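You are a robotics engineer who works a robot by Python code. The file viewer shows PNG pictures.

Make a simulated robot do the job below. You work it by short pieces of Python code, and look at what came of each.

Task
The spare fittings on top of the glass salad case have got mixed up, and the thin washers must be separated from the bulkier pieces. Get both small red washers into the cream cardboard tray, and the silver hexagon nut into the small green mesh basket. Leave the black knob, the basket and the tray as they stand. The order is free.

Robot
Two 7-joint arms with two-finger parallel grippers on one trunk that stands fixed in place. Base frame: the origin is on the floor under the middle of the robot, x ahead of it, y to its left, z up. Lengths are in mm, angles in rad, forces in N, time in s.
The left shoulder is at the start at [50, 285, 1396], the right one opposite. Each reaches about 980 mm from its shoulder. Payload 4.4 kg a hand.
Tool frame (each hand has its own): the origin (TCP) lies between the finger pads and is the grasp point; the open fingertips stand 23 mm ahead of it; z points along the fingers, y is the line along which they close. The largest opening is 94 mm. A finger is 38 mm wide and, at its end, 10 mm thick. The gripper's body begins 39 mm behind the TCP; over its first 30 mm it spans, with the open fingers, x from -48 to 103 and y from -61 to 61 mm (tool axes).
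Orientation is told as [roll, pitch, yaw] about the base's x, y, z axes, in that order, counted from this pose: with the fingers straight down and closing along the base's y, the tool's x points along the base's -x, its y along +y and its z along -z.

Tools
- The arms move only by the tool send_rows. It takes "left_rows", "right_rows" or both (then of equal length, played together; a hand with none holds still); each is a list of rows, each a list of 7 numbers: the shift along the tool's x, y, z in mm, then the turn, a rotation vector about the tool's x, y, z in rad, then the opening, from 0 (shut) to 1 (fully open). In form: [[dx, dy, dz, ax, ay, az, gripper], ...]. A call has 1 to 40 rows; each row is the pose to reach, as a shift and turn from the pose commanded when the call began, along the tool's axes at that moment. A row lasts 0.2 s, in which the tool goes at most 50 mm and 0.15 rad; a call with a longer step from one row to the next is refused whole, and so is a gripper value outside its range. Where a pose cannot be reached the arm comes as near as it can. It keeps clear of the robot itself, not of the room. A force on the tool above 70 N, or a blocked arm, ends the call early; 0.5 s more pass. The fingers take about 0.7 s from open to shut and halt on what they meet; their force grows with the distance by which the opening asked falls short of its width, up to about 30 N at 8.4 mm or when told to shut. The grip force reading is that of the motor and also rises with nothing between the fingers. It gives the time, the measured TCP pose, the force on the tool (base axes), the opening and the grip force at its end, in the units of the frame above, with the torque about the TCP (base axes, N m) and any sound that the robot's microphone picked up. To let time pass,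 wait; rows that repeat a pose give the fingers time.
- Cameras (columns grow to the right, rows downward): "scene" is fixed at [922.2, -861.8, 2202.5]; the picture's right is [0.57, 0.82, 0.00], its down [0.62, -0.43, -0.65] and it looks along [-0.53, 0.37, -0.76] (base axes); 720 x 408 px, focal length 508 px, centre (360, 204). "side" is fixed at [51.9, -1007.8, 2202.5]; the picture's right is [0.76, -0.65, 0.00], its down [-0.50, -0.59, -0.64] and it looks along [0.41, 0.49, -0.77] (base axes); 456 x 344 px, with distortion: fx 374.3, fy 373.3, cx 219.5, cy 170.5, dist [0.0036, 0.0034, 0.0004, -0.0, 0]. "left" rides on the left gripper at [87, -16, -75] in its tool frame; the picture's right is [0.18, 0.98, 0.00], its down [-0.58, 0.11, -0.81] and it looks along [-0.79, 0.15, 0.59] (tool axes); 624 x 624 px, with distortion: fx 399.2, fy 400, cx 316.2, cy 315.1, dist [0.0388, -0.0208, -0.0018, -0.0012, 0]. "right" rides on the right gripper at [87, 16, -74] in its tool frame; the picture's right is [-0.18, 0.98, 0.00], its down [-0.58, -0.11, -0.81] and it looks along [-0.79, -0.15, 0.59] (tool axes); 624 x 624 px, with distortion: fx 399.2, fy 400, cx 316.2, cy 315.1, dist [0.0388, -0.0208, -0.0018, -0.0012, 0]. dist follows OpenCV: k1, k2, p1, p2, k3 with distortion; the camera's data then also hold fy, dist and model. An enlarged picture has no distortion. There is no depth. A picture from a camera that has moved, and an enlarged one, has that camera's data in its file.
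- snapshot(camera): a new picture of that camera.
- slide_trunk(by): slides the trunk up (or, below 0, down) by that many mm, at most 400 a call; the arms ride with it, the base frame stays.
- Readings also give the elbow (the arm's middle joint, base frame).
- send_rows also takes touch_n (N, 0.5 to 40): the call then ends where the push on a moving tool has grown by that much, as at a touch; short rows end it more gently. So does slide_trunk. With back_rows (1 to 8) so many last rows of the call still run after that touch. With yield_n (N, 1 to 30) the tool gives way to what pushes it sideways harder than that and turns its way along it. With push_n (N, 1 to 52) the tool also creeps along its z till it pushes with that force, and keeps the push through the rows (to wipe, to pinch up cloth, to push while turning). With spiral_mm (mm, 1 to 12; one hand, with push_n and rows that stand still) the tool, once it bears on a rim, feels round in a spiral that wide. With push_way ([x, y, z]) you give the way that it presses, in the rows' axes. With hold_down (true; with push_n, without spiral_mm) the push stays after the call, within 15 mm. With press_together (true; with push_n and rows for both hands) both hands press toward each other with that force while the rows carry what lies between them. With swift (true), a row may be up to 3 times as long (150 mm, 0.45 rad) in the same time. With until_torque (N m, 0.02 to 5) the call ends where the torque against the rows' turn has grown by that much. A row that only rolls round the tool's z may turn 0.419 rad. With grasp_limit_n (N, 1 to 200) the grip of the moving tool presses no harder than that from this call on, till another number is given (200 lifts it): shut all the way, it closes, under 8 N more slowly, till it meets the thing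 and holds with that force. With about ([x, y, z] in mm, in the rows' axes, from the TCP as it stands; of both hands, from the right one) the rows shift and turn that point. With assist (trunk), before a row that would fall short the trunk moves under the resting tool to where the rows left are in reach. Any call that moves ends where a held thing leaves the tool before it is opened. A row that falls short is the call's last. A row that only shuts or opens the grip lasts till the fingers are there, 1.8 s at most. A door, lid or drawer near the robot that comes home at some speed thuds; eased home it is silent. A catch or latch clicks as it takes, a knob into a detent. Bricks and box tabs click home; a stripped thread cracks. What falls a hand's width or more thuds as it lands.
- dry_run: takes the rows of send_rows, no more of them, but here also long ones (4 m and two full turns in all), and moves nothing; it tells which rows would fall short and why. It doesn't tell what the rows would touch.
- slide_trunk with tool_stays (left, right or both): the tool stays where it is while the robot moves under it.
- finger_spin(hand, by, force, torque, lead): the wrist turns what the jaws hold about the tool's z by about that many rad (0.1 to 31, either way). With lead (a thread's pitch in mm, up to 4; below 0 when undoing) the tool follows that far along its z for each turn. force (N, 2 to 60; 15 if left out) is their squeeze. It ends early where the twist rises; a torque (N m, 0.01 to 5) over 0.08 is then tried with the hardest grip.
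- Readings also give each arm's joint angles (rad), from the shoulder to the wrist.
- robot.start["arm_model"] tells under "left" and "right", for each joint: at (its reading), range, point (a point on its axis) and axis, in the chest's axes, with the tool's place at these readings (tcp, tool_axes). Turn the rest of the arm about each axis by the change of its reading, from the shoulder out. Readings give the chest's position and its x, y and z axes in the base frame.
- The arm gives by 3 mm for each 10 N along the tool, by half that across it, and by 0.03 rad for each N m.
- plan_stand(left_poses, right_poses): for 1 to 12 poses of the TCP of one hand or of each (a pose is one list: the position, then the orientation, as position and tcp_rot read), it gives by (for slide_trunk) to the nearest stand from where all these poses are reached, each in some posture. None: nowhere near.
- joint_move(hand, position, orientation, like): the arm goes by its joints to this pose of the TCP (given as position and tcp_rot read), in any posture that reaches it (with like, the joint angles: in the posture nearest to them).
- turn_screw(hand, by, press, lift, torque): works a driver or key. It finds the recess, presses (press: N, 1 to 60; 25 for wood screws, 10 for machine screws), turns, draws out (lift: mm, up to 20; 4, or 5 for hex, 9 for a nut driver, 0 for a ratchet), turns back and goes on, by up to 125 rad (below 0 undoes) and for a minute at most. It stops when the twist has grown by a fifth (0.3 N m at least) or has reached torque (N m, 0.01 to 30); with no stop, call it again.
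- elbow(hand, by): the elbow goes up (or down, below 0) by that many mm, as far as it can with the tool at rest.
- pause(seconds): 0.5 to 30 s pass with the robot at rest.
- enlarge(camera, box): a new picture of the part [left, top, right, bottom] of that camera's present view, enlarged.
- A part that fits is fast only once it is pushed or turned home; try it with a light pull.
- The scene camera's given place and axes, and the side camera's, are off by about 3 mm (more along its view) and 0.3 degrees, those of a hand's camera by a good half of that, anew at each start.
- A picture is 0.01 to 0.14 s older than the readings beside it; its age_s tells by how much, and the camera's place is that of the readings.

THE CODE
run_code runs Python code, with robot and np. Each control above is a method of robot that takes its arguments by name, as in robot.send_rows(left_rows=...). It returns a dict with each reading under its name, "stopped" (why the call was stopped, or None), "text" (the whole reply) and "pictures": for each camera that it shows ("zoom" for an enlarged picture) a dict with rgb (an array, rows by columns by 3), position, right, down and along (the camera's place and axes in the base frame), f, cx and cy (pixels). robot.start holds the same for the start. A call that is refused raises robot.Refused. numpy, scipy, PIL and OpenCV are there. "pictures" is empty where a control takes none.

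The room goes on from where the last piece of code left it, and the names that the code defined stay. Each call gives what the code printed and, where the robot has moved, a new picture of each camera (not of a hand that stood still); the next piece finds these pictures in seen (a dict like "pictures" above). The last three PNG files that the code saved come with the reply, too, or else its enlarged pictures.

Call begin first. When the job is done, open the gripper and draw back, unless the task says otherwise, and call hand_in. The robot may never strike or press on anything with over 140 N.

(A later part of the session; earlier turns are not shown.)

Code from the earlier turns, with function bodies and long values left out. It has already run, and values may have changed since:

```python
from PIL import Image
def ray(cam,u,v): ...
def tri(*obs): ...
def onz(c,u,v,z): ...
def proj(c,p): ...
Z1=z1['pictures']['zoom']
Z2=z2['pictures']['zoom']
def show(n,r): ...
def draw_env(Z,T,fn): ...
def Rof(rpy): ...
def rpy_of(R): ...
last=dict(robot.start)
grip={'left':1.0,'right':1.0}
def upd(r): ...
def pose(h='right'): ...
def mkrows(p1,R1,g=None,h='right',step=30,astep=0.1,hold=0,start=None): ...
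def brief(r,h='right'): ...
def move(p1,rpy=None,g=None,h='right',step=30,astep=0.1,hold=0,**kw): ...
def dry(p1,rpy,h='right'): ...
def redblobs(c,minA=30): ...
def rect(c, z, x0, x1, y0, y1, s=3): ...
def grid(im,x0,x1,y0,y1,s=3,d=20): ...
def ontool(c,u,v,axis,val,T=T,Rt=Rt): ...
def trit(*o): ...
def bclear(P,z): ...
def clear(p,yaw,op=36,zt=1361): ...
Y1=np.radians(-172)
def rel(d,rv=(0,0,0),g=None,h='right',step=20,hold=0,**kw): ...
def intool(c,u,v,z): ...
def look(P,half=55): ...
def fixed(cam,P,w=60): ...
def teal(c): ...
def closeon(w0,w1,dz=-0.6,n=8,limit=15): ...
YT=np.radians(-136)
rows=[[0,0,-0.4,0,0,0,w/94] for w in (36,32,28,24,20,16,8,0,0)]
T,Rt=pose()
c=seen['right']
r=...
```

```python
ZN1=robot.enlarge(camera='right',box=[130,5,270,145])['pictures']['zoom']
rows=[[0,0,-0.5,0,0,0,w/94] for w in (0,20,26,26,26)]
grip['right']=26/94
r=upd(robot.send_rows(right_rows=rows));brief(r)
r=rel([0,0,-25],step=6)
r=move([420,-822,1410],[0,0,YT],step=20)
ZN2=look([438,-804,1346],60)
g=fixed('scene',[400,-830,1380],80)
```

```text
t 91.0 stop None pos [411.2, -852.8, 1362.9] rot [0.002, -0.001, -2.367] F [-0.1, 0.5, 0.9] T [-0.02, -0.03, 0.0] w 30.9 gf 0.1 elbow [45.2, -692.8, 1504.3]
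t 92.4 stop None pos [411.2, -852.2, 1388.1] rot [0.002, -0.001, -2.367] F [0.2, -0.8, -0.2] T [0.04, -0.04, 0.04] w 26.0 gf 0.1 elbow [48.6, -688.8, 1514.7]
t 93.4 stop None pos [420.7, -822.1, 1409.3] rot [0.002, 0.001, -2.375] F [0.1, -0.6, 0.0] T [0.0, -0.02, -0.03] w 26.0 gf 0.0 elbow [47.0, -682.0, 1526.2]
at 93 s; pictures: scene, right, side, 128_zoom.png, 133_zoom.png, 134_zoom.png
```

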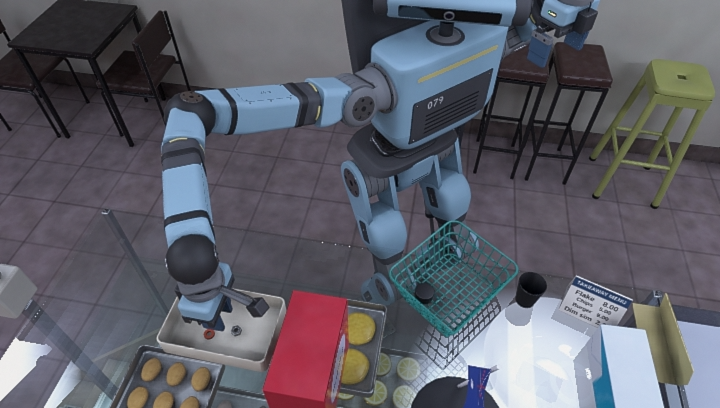

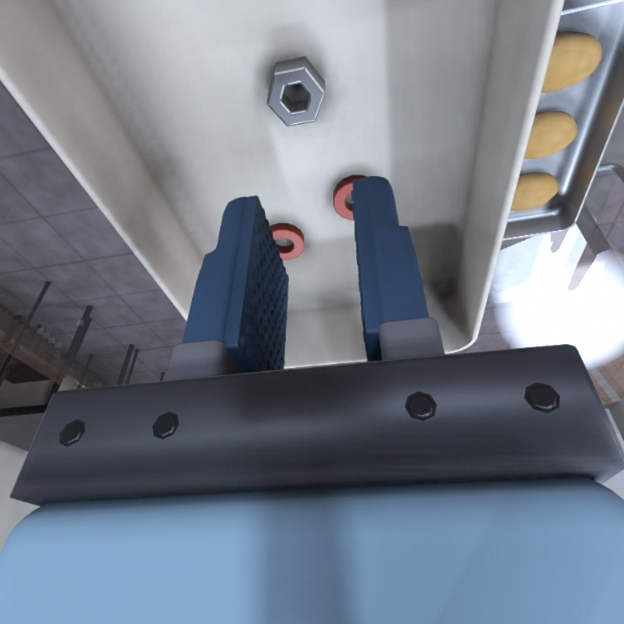

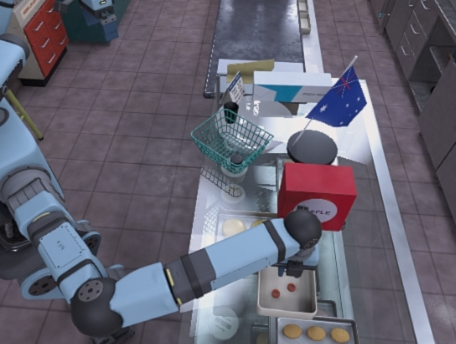

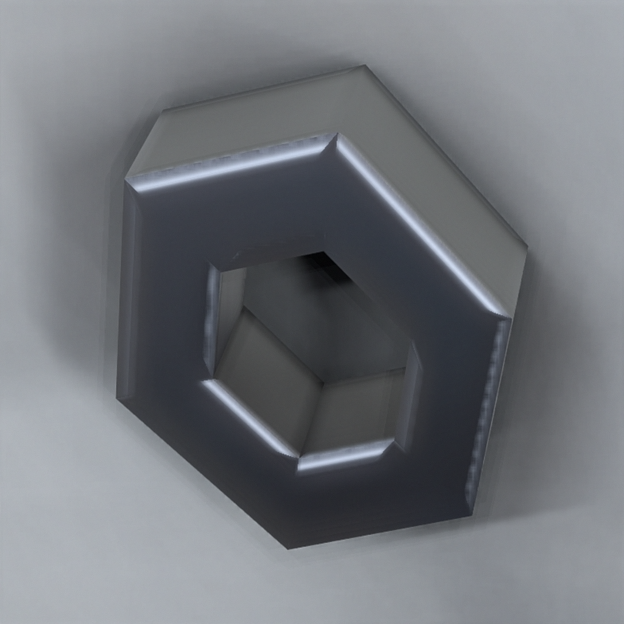

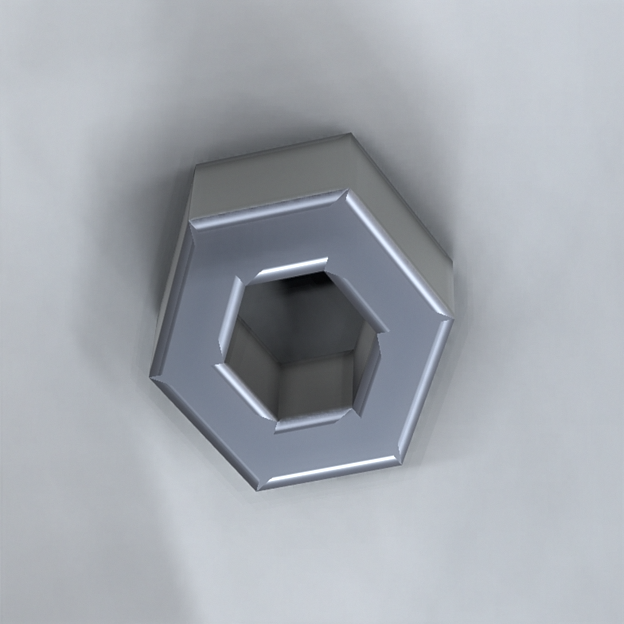

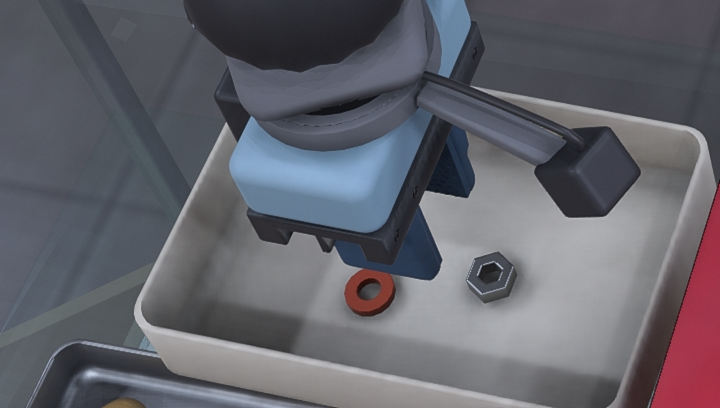

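```python
pa=[(125,179),(338,132),(511,319),(472,516),(288,549),(116,399)]
pb=[(189,221),(348,189),(454,319),(401,464),(258,491),(150,377)]
for a_,b_ in zip(pa,pb): print(tri((ZN1,*a_),(ZN2,*b_)))
P=np.array([onz(ZN2,*b_,1347) for b_ in pb]);NC=P.mean(0);print(NC)
for p in P: print(np.linalg.norm(p-NC).round(1),np.degrees(np.arctan2(*(p-NC)[[1,0]])).round(1))
top=onz(ZN2,348,189,1347)
for dz in range(6,13): print(dz,proj(ZN2,top-[0,0,dz]).round(0))
c=seen['right']
print('w1',onz(c,286,242,1342.5),'w2',onz(c,354,199,1342.5))
z2b=robot.enlarge(camera='scene',box=[150,250,300,400])['pictures']['zoom']
Image.fromarray(((Z2['rgb'].astype(int)+z2b['rgb'])//2).astype(np.uint8)).save('a.png')
```

```text
(array([ 437.5, -795. , 1341.4]), [0.9, 0.9])
(array([ 444.4, -802.5, 1340.9]), [1.0, 1.0])
(array([ 440.7, -812.9, 1338.8]), [0.9, 0.9])
(array([ 429.5, -815.8, 1337. ]), [0.7, 0.7])
(array([ 423.3, -807.8, 1339.2]), [0.7, 0.7])
(array([ 427. , -797.6, 1340.7]), [0.8, 0.8])
[ 436.01666667 -803.98333333 1347.        ]
9.9 73.6
9.8 14.1
9.8 -46.4
9.8 -106.1
9.8 -165.8
9.8 133.9
6 [349. 146.]
7 [349. 139.]
8 [349. 132.]
9 [350. 126.]
10 [350. 119.]
11 [350. 112.]
12 [350. 105.]
w1 [ 375.7 -834.5 1342.5] w2 [ 412.6 -846.4 1342.5]
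at 93 s; pictures: a.png
```

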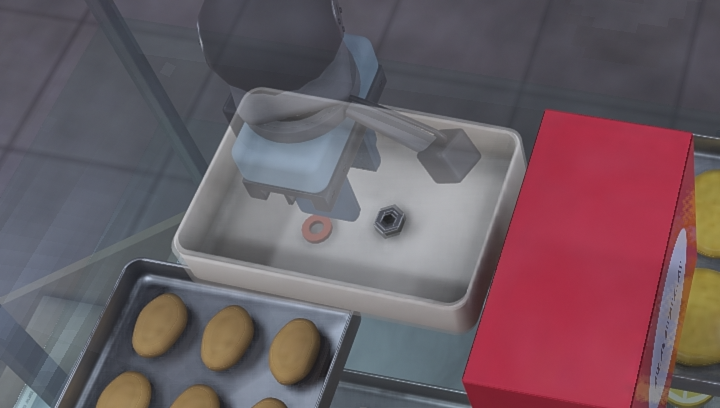

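```python
YN=np.radians(-226)
r=move([420,-822,1450],[0,0,YT],step=20,g=34/94)
dry([420,-822,1450],[0,0,YN])
r=move([420,-822,1450],[0,0,YN],astep=0.12)
r=move([436,-804,1415],[0,0,YN],step=10,touch_n=3)
ZN3=look([436,-804,1347],70)
```

```text
t 94.5 stop None pos [421.0, -823.2, 1450.5] rot [0.002, 0.001, -2.375] F [0.5, -0.8, 0.0] T [0.0, -0.03, 0.0] w 34.0 gf 0.0 elbow [55.8, -677.5, 1548.5]
every row is in reach
t 97.8 stop None pos [418.9, -822.4, 1449.7] rot [-0.001, -0.004, 2.339] F [0.0, 1.0, -0.1] T [0.04, 0.02, 0.02] w 34.0 gf 0.0 elbow [55.8, -655.7, 1592.6]
t 99.8 stop None pos [435.7, -804.5, 1414.7] rot [-0.001, -0.004, 2.34] F [-0.6, -0.2, 0.3] T [-0.03, -0.01, -0.01] w 34.0 gf 0.1 elbow [64.5, -657.3, 1583.0]
at 100 s; pictures: scene, right, side, 142_zoom.png
```

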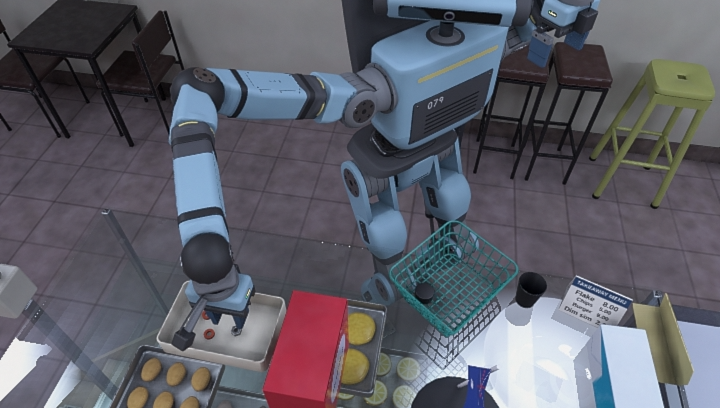

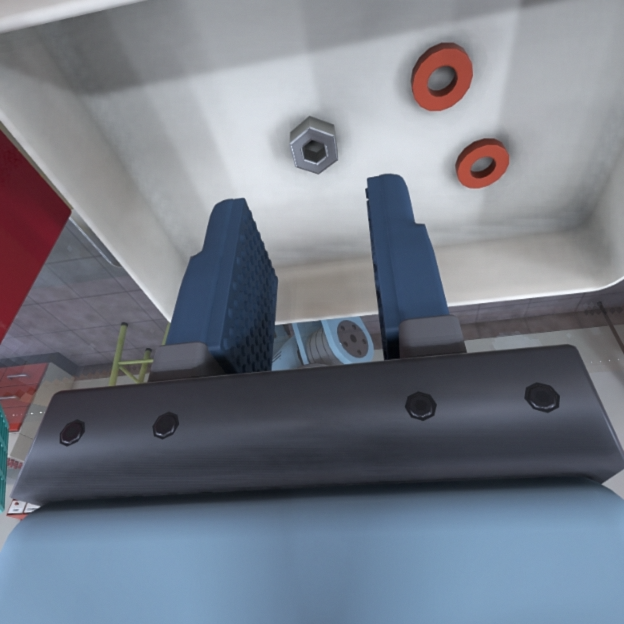

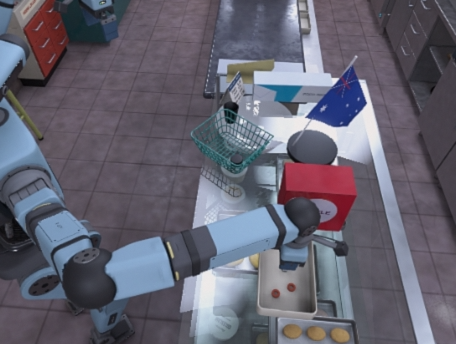

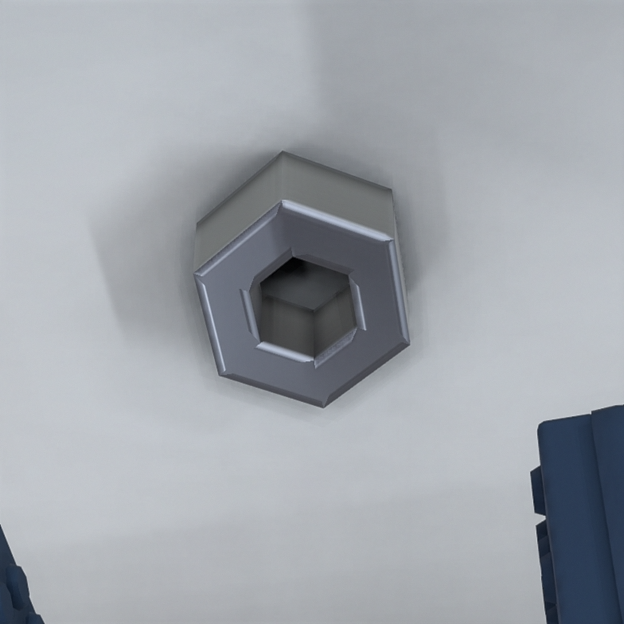

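```python
pc=[(282,200),(395,238),(410,345),(325,407),(219,376),(194,275)]
Q=np.array([intool(ZN3,*p,1346.5) for p in pc]);print(Q,Q.mean(0))
q=Q.mean(0)
r=rel([q[0],q[1],40],step=8,touch_n=3)
dz=last['right_position'][2]-1363.5
r=rel([0,0,dz],step=1.5,touch_n=2)
ZN4=look([436,-804,1345],110)
```

```text
[[  9.9  -1.3  68.2]
 [  5.1   7.3  68.2]
 [ -5.1   7.2  68.2]
 [ -9.9  -1.3  68.2]
 [ -5.  -10.   68.2]
 [  4.8 -10.   68.2]] [-3.33333333e-02 -1.35000000e+00  6.82000000e+01]
t 101.8 stop None pos [437.3, -803.3, 1374.6] rot [-0.004, -0.006, 2.344] F [0.6, -0.7, -0.2] T [0.0, 0.0, 0.02] w 34.0 gf 0.1 elbow [63.5, -666.9, 1570.7]
t 103.9 stop None pos [437.0, -802.6, 1362.5] rot [-0.004, -0.005, 2.344] F [0.3, -0.5, -0.5] T [-0.01, 0.01, 0.05] w 34.0 gf 0.1 elbow [60.8, -670.1, 1566.5]
at 104 s; pictures: scene, right, side, 147_zoom.png
```

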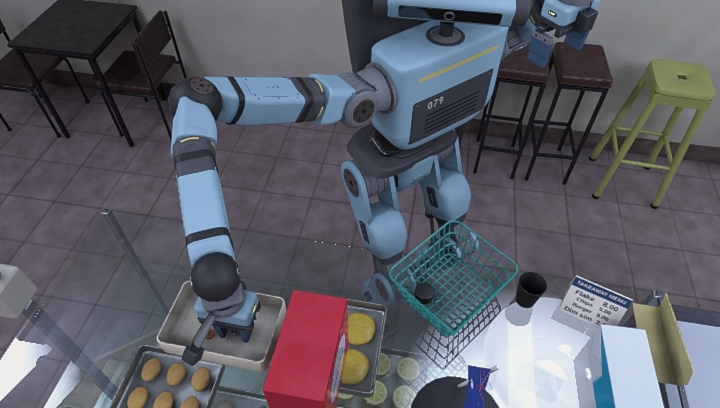

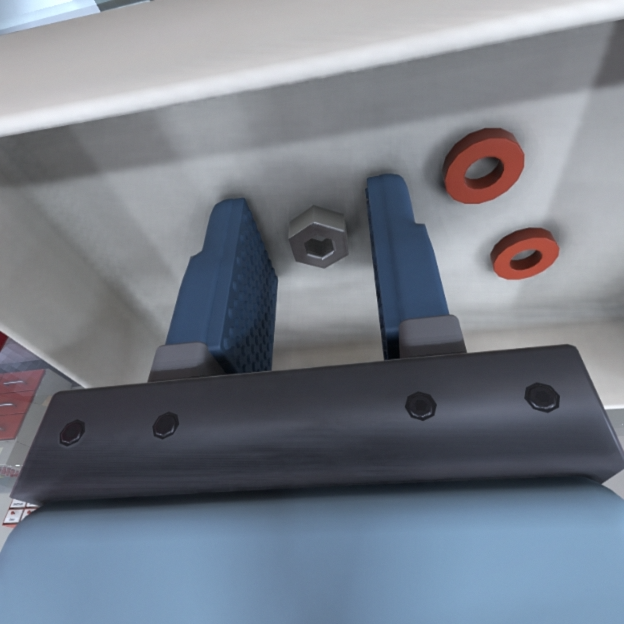

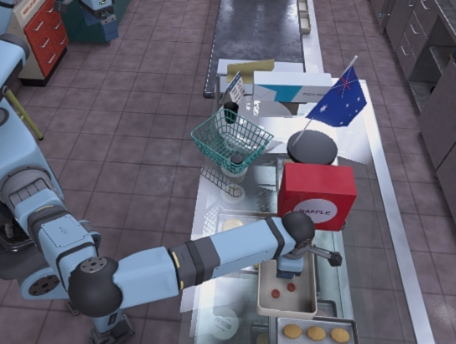

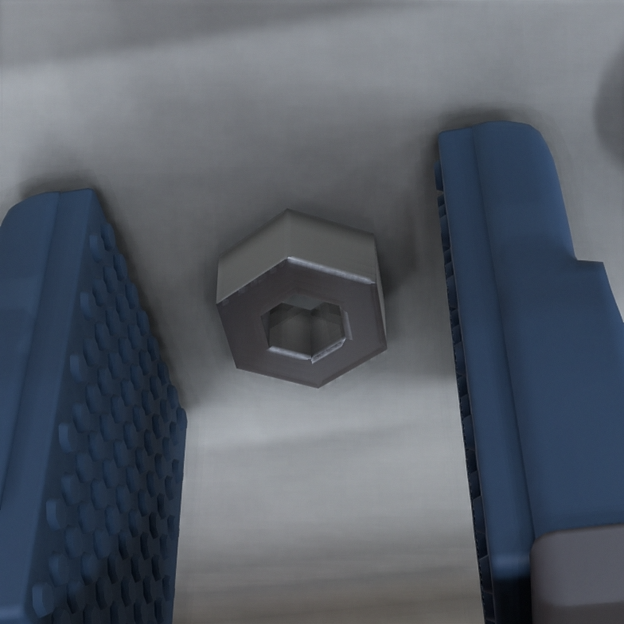

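```python
rows=[[0,0,-0.8,0,0,0,w/94] for w in (34,30,26,22,18,14,7,0,0)]
grip['right']=0.0
r=upd(robot.send_rows(right_rows=rows,grasp_limit_n=18));brief(r)
r=rel([0,0,-30],step=5)
T,Rt=pose()
ZN5=look(T+Rt@np.array([0,0,18]),110)
```

```text
t 106.0 stop None pos [436.9, -802.8, 1364.9] rot [-0.004, -0.006, 2.344] F [0.2, 0.4, 0.4] T [-0.01, 0.01, 0.05] w 18.6 gf 16.4 elbow [63.9, -666.4, 1565.8]
t 107.6 stop None pos [437.4, -802.6, 1394.1] rot [-0.004, -0.006, 2.344] F [0.7, 0.6, -0.8] T [0.01, -0.03, -0.02] w 18.6 gf 16.4 elbow [63.4, -667.2, 1575.8]
at 108 s; pictures: scene, right, side, 152_zoom.png
```

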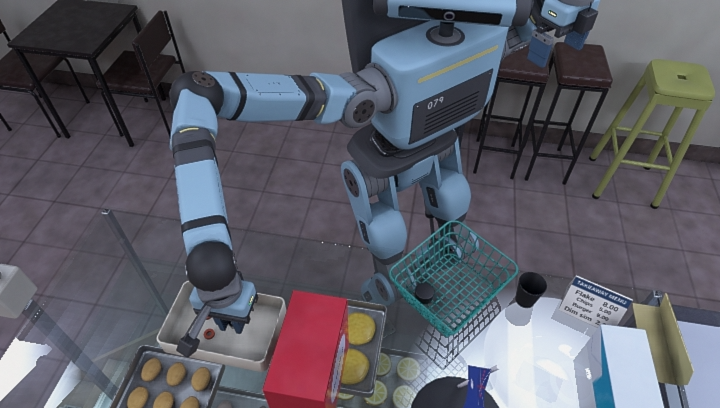

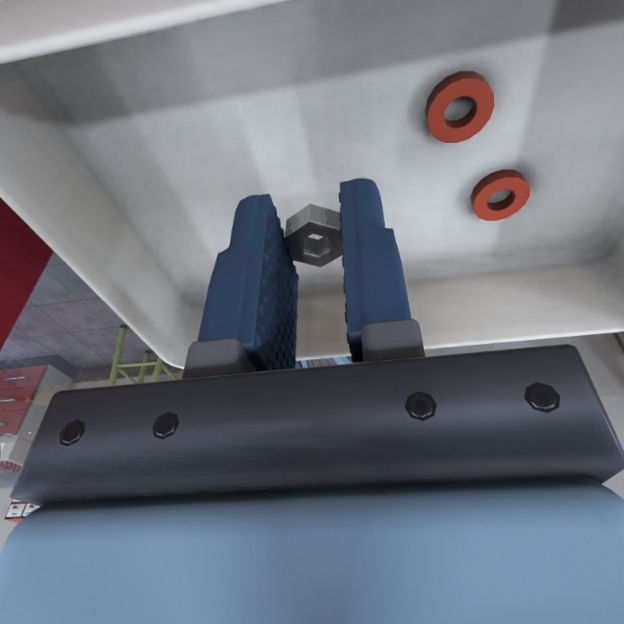

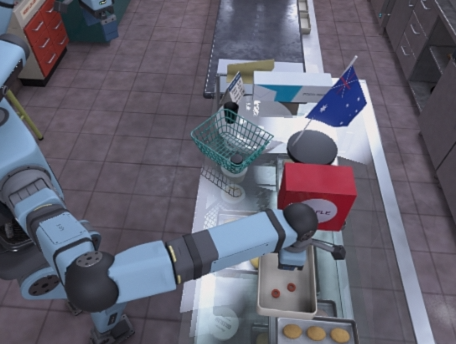

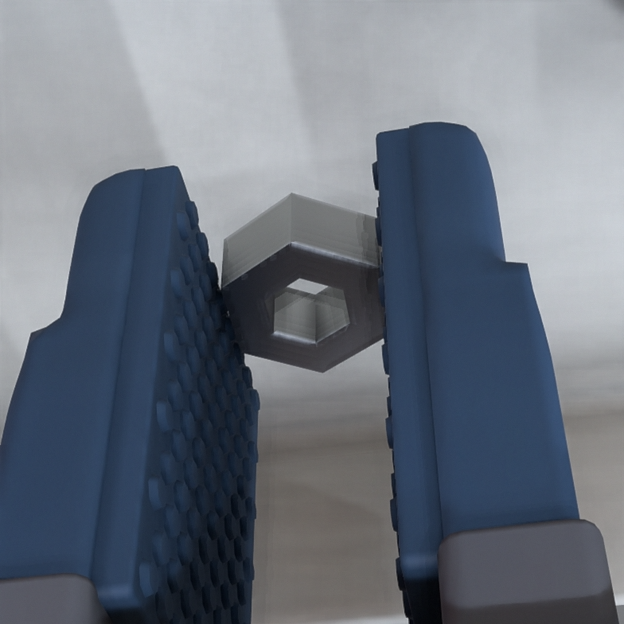

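```python
r=move([425,-805,1560],[0,0,YN],step=20)
r=move([500,-480,1560],[0,0,Y1],step=25)
r=move([601,-412,1490],[0,0,Y1],step=20)
r=move([601,-412,1400],[0,0,Y1],step=12,touch_n=3)
```

```text
t 109.9 stop None pos [425.6, -804.0, 1559.4] rot [0.006, 0.003, 2.336] F [-0.3, -0.4, 0.3] T [-0.03, -0.01, -0.01] w 18.6 gf 16.0 elbow [75.1, -624.6, 1642.6]
t 113.3 stop None pos [500.7, -480.6, 1561.4] rot [0.0, 0.006, -3.004] F [0.2, -0.5, -1.0] T [-0.02, -0.03, 0.02] w 18.6 gf 16.4 elbow [111.9, -577.7, 1691.9]
t 115.4 stop None pos [600.4, -411.6, 1487.6] rot [0.003, 0.0, -2.998] F [0.8, 0.1, 0.4] T [0.02, -0.01, 0.01] w 18.6 gf 15.9 elbow [229.1, -563.7, 1658.9]
t 119.3 stop None pos [599.2, -411.0, 1402.5] rot [0.001, -0.004, -3.005] F [0.7, 0.5, -0.9] T [-0.01, 0.0, -0.02] w 18.6 gf 16.4 elbow [241.1, -573.0, 1634.9]
at 119 s; pictures: scene, right, side
```

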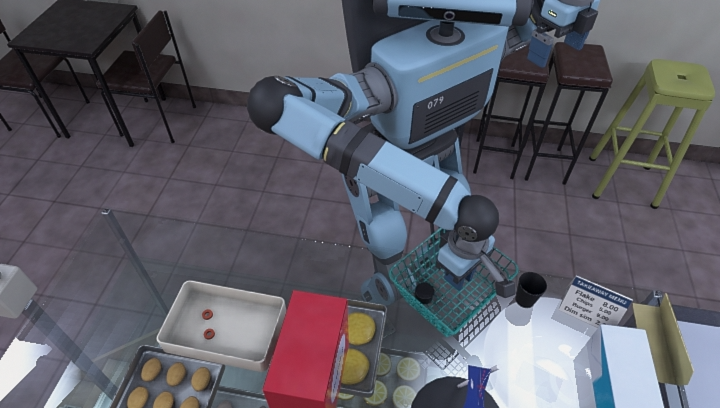

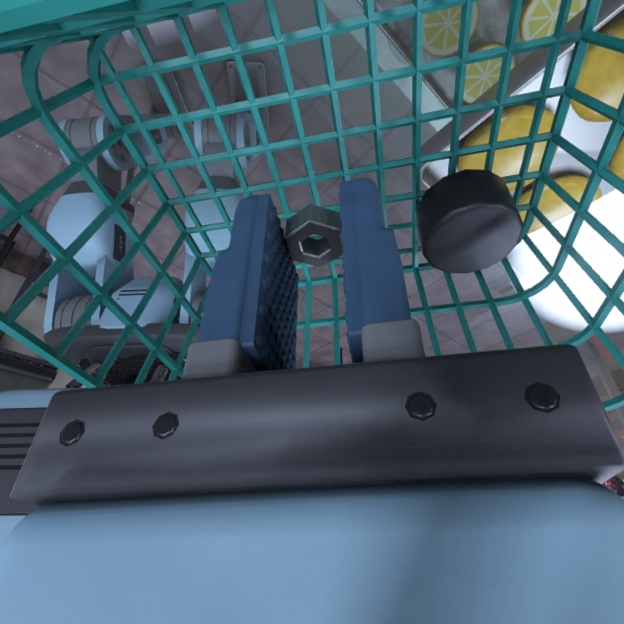

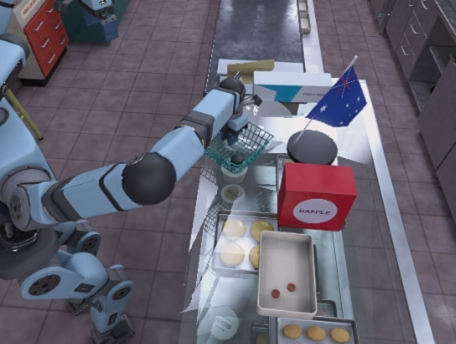

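```python
r=rel([0,0,28],step=5,touch_n=2.5)
if not r['stopped']:
    r=rel([0,0,15],step=1,touch_n=2)
r=upd(robot.pause(seconds=0.6));brief(r)
```

```text
t 121.0 stop None pos [600.8, -410.9, 1373.4] rot [0.0, 0.0, -3.006] F [-0.2, -0.2, -0.6] T [0.0, 0.01, -0.01] w 18.6 gf 16.0 elbow [246.6, -580.0, 1619.1]
t 123.7 stop stopped in row 11 (right hand): the force on the tool changed by as much as was asked; the commanded pose now lies on the row's line, as far along as the tool got pos [599.8, -412.0, 1364.6] rot [0.001, -0.004, -3.005] F [-0.3, -0.2, 0.4] T [0.01, 0.0, 0.0] w 18.6 gf 16.4 elbow [246.1, -577.5, 1622.1]
t 124.3 stop None pos [599.9, -412.0, 1364.6] rot [0.002, -0.004, -3.005] F [-0.1, -0.6, 1.2] T [-0.02, -0.01, 0.0] w 18.6 gf 16.0 elbow [246.1, -577.5, 1622.1]
at 124 s; pictures: scene, right, side
```

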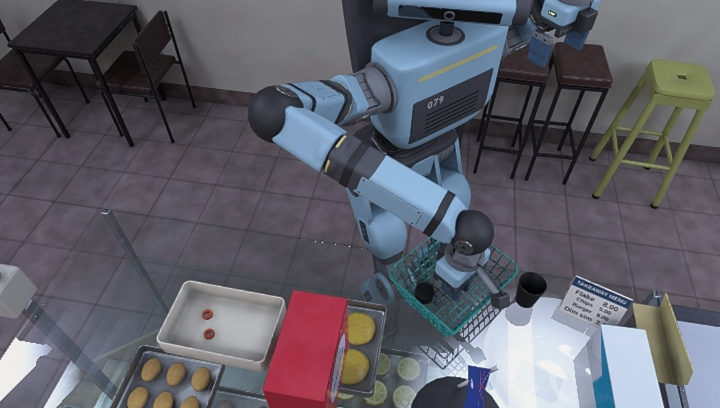

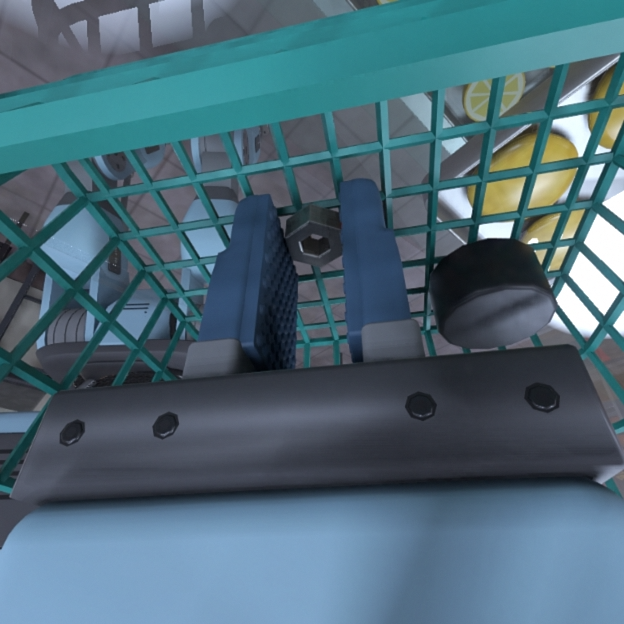

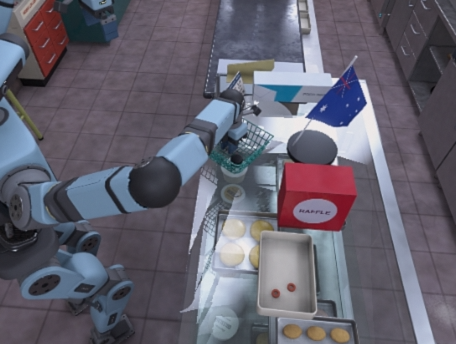

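```python
rows=[[0,0,-0.5,0,0,0,w/94] for w in (0,20,26,26,26)]
grip['right']=26/94
r=upd(robot.send_rows(right_rows=rows));brief(r)
r=rel([0,0,-30],step=5)
r=move([600,-412,1480],[0,0,Y1],step=15)
ZE=look([600,-412,1345],90)
r=move([480,-440,1580],[0,0,Y1],step=25)
r=move([370,-460,1635],[0,0,-2.0],step=25,g=1.0,hold=2)
r=upd(robot.pause(seconds=2))
e1=robot.enlarge(camera='scene',box=[380,205,530,355])['pictures']['zoom']
e2=robot.enlarge(camera='scene',box=[150,250,300,400])['pictures']['zoom']
Image.fromarray(ZE['rgb']).save('a.png')
Image.fromarray(np.vstack([e1['rgb'],((Z1['rgb'].astype(int)+e1['rgb'])//2).astype(np.uint8)])).save('b.png')
Image.fromarray(np.vstack([e2['rgb'],((Z2['rgb'].astype(int)+e2['rgb'])//2).astype(np.uint8)])).save('c.png')
```

```text
t 125.6 stop None pos [599.9, -412.0, 1364.6] rot [0.002, -0.004, -3.005] F [0.2, 0.0, 0.7] T [0.01, 0.01, -0.01] w 25.6 gf 0.0 elbow [246.1, -577.5, 1622.1]
t 127.2 stop None pos [600.0, -411.6, 1395.3] rot [0.002, -0.004, -3.005] F [0.0, -0.1, -0.6] T [-0.01, 0.01, -0.01] w 25.6 gf 0.0 elbow [243.4, -575.4, 1633.0]
t 128.9 stop None pos [600.7, -411.7, 1480.7] rot [0.002, -0.003, -3.007] F [0.6, 0.9, 0.2] T [0.01, 0.02, -0.01] w 25.6 gf 0.0 elbow [230.8, -567.4, 1651.4]
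t 131.5 stop None pos [479.1, -442.1, 1578.8] rot [-0.003, 0.001, -3.002] F [0.0, 0.1, -0.2] T [0.02, 0.02, 0.01] w 25.6 gf 0.0 elbow [125.1, -611.5, 1651.1]
t 135.1 stop None pos [370.1, -459.8, 1634.5] rot [0.0, 0.004, -1.996] F [-0.5, 0.2, 0.4] T [-0.01, 0.01, 0.0] w 93.8 gf 0.0 elbow [21.0, -607.0, 1667.4]
at 137 s; pictures: scene, right, side, a.png, b.png, c.png
```

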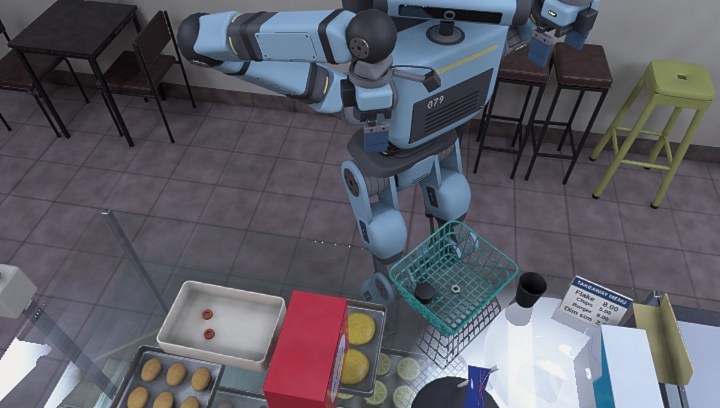

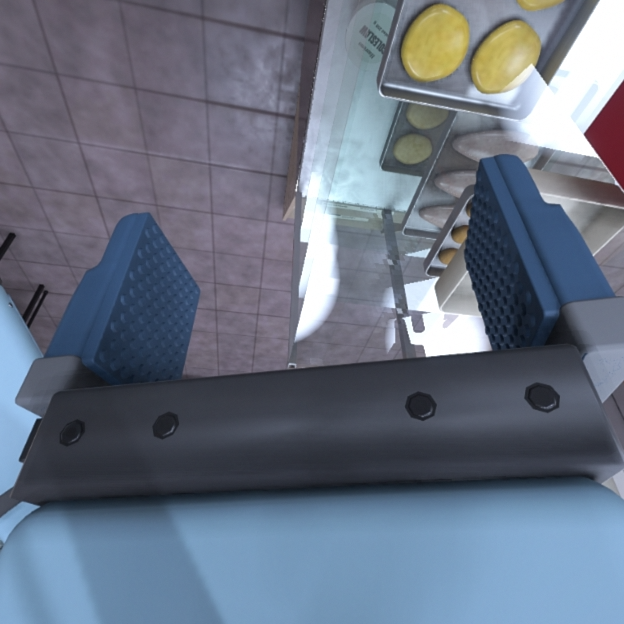

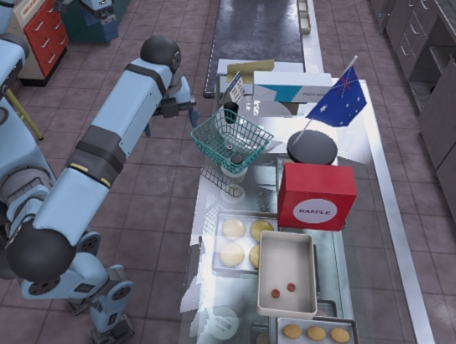

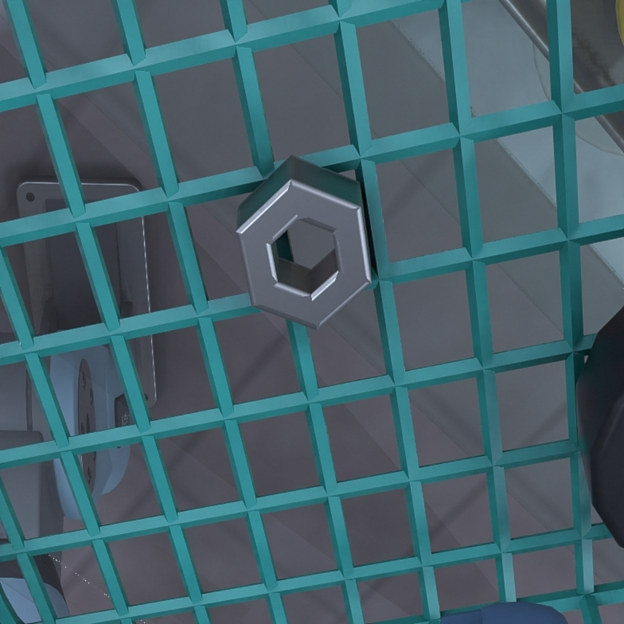

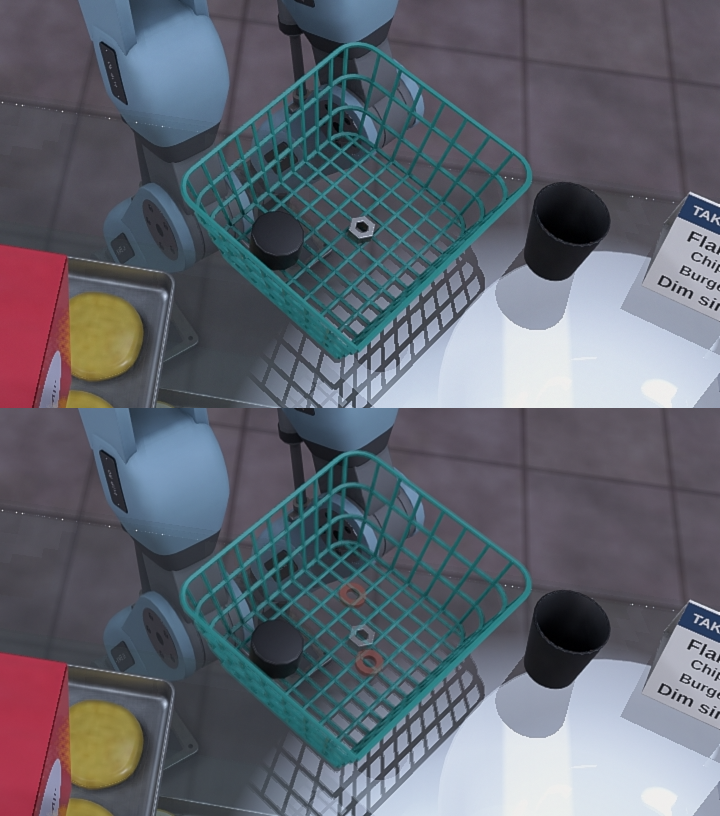

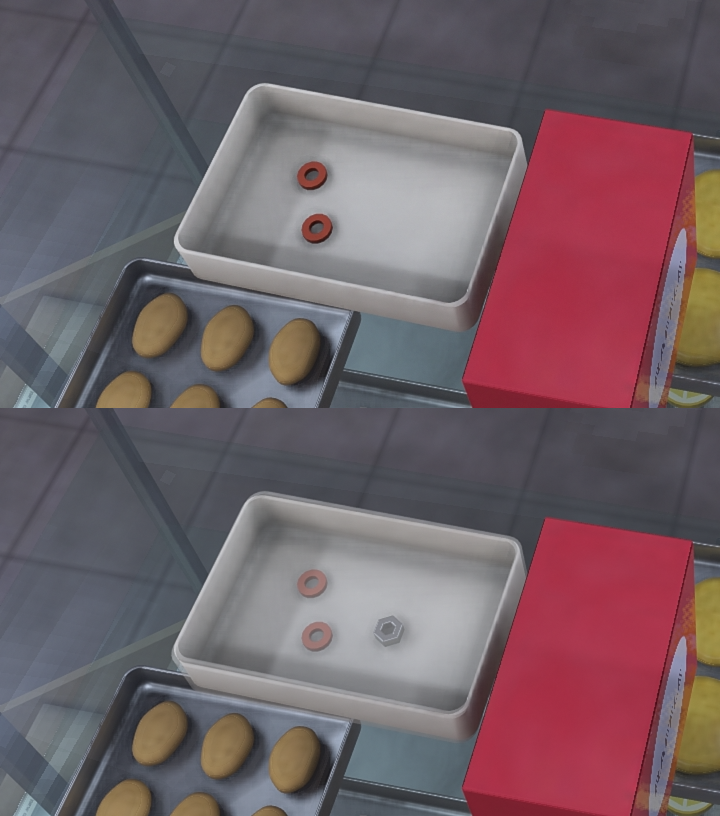

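Request:
hand_in()

```text
Handed in.
```

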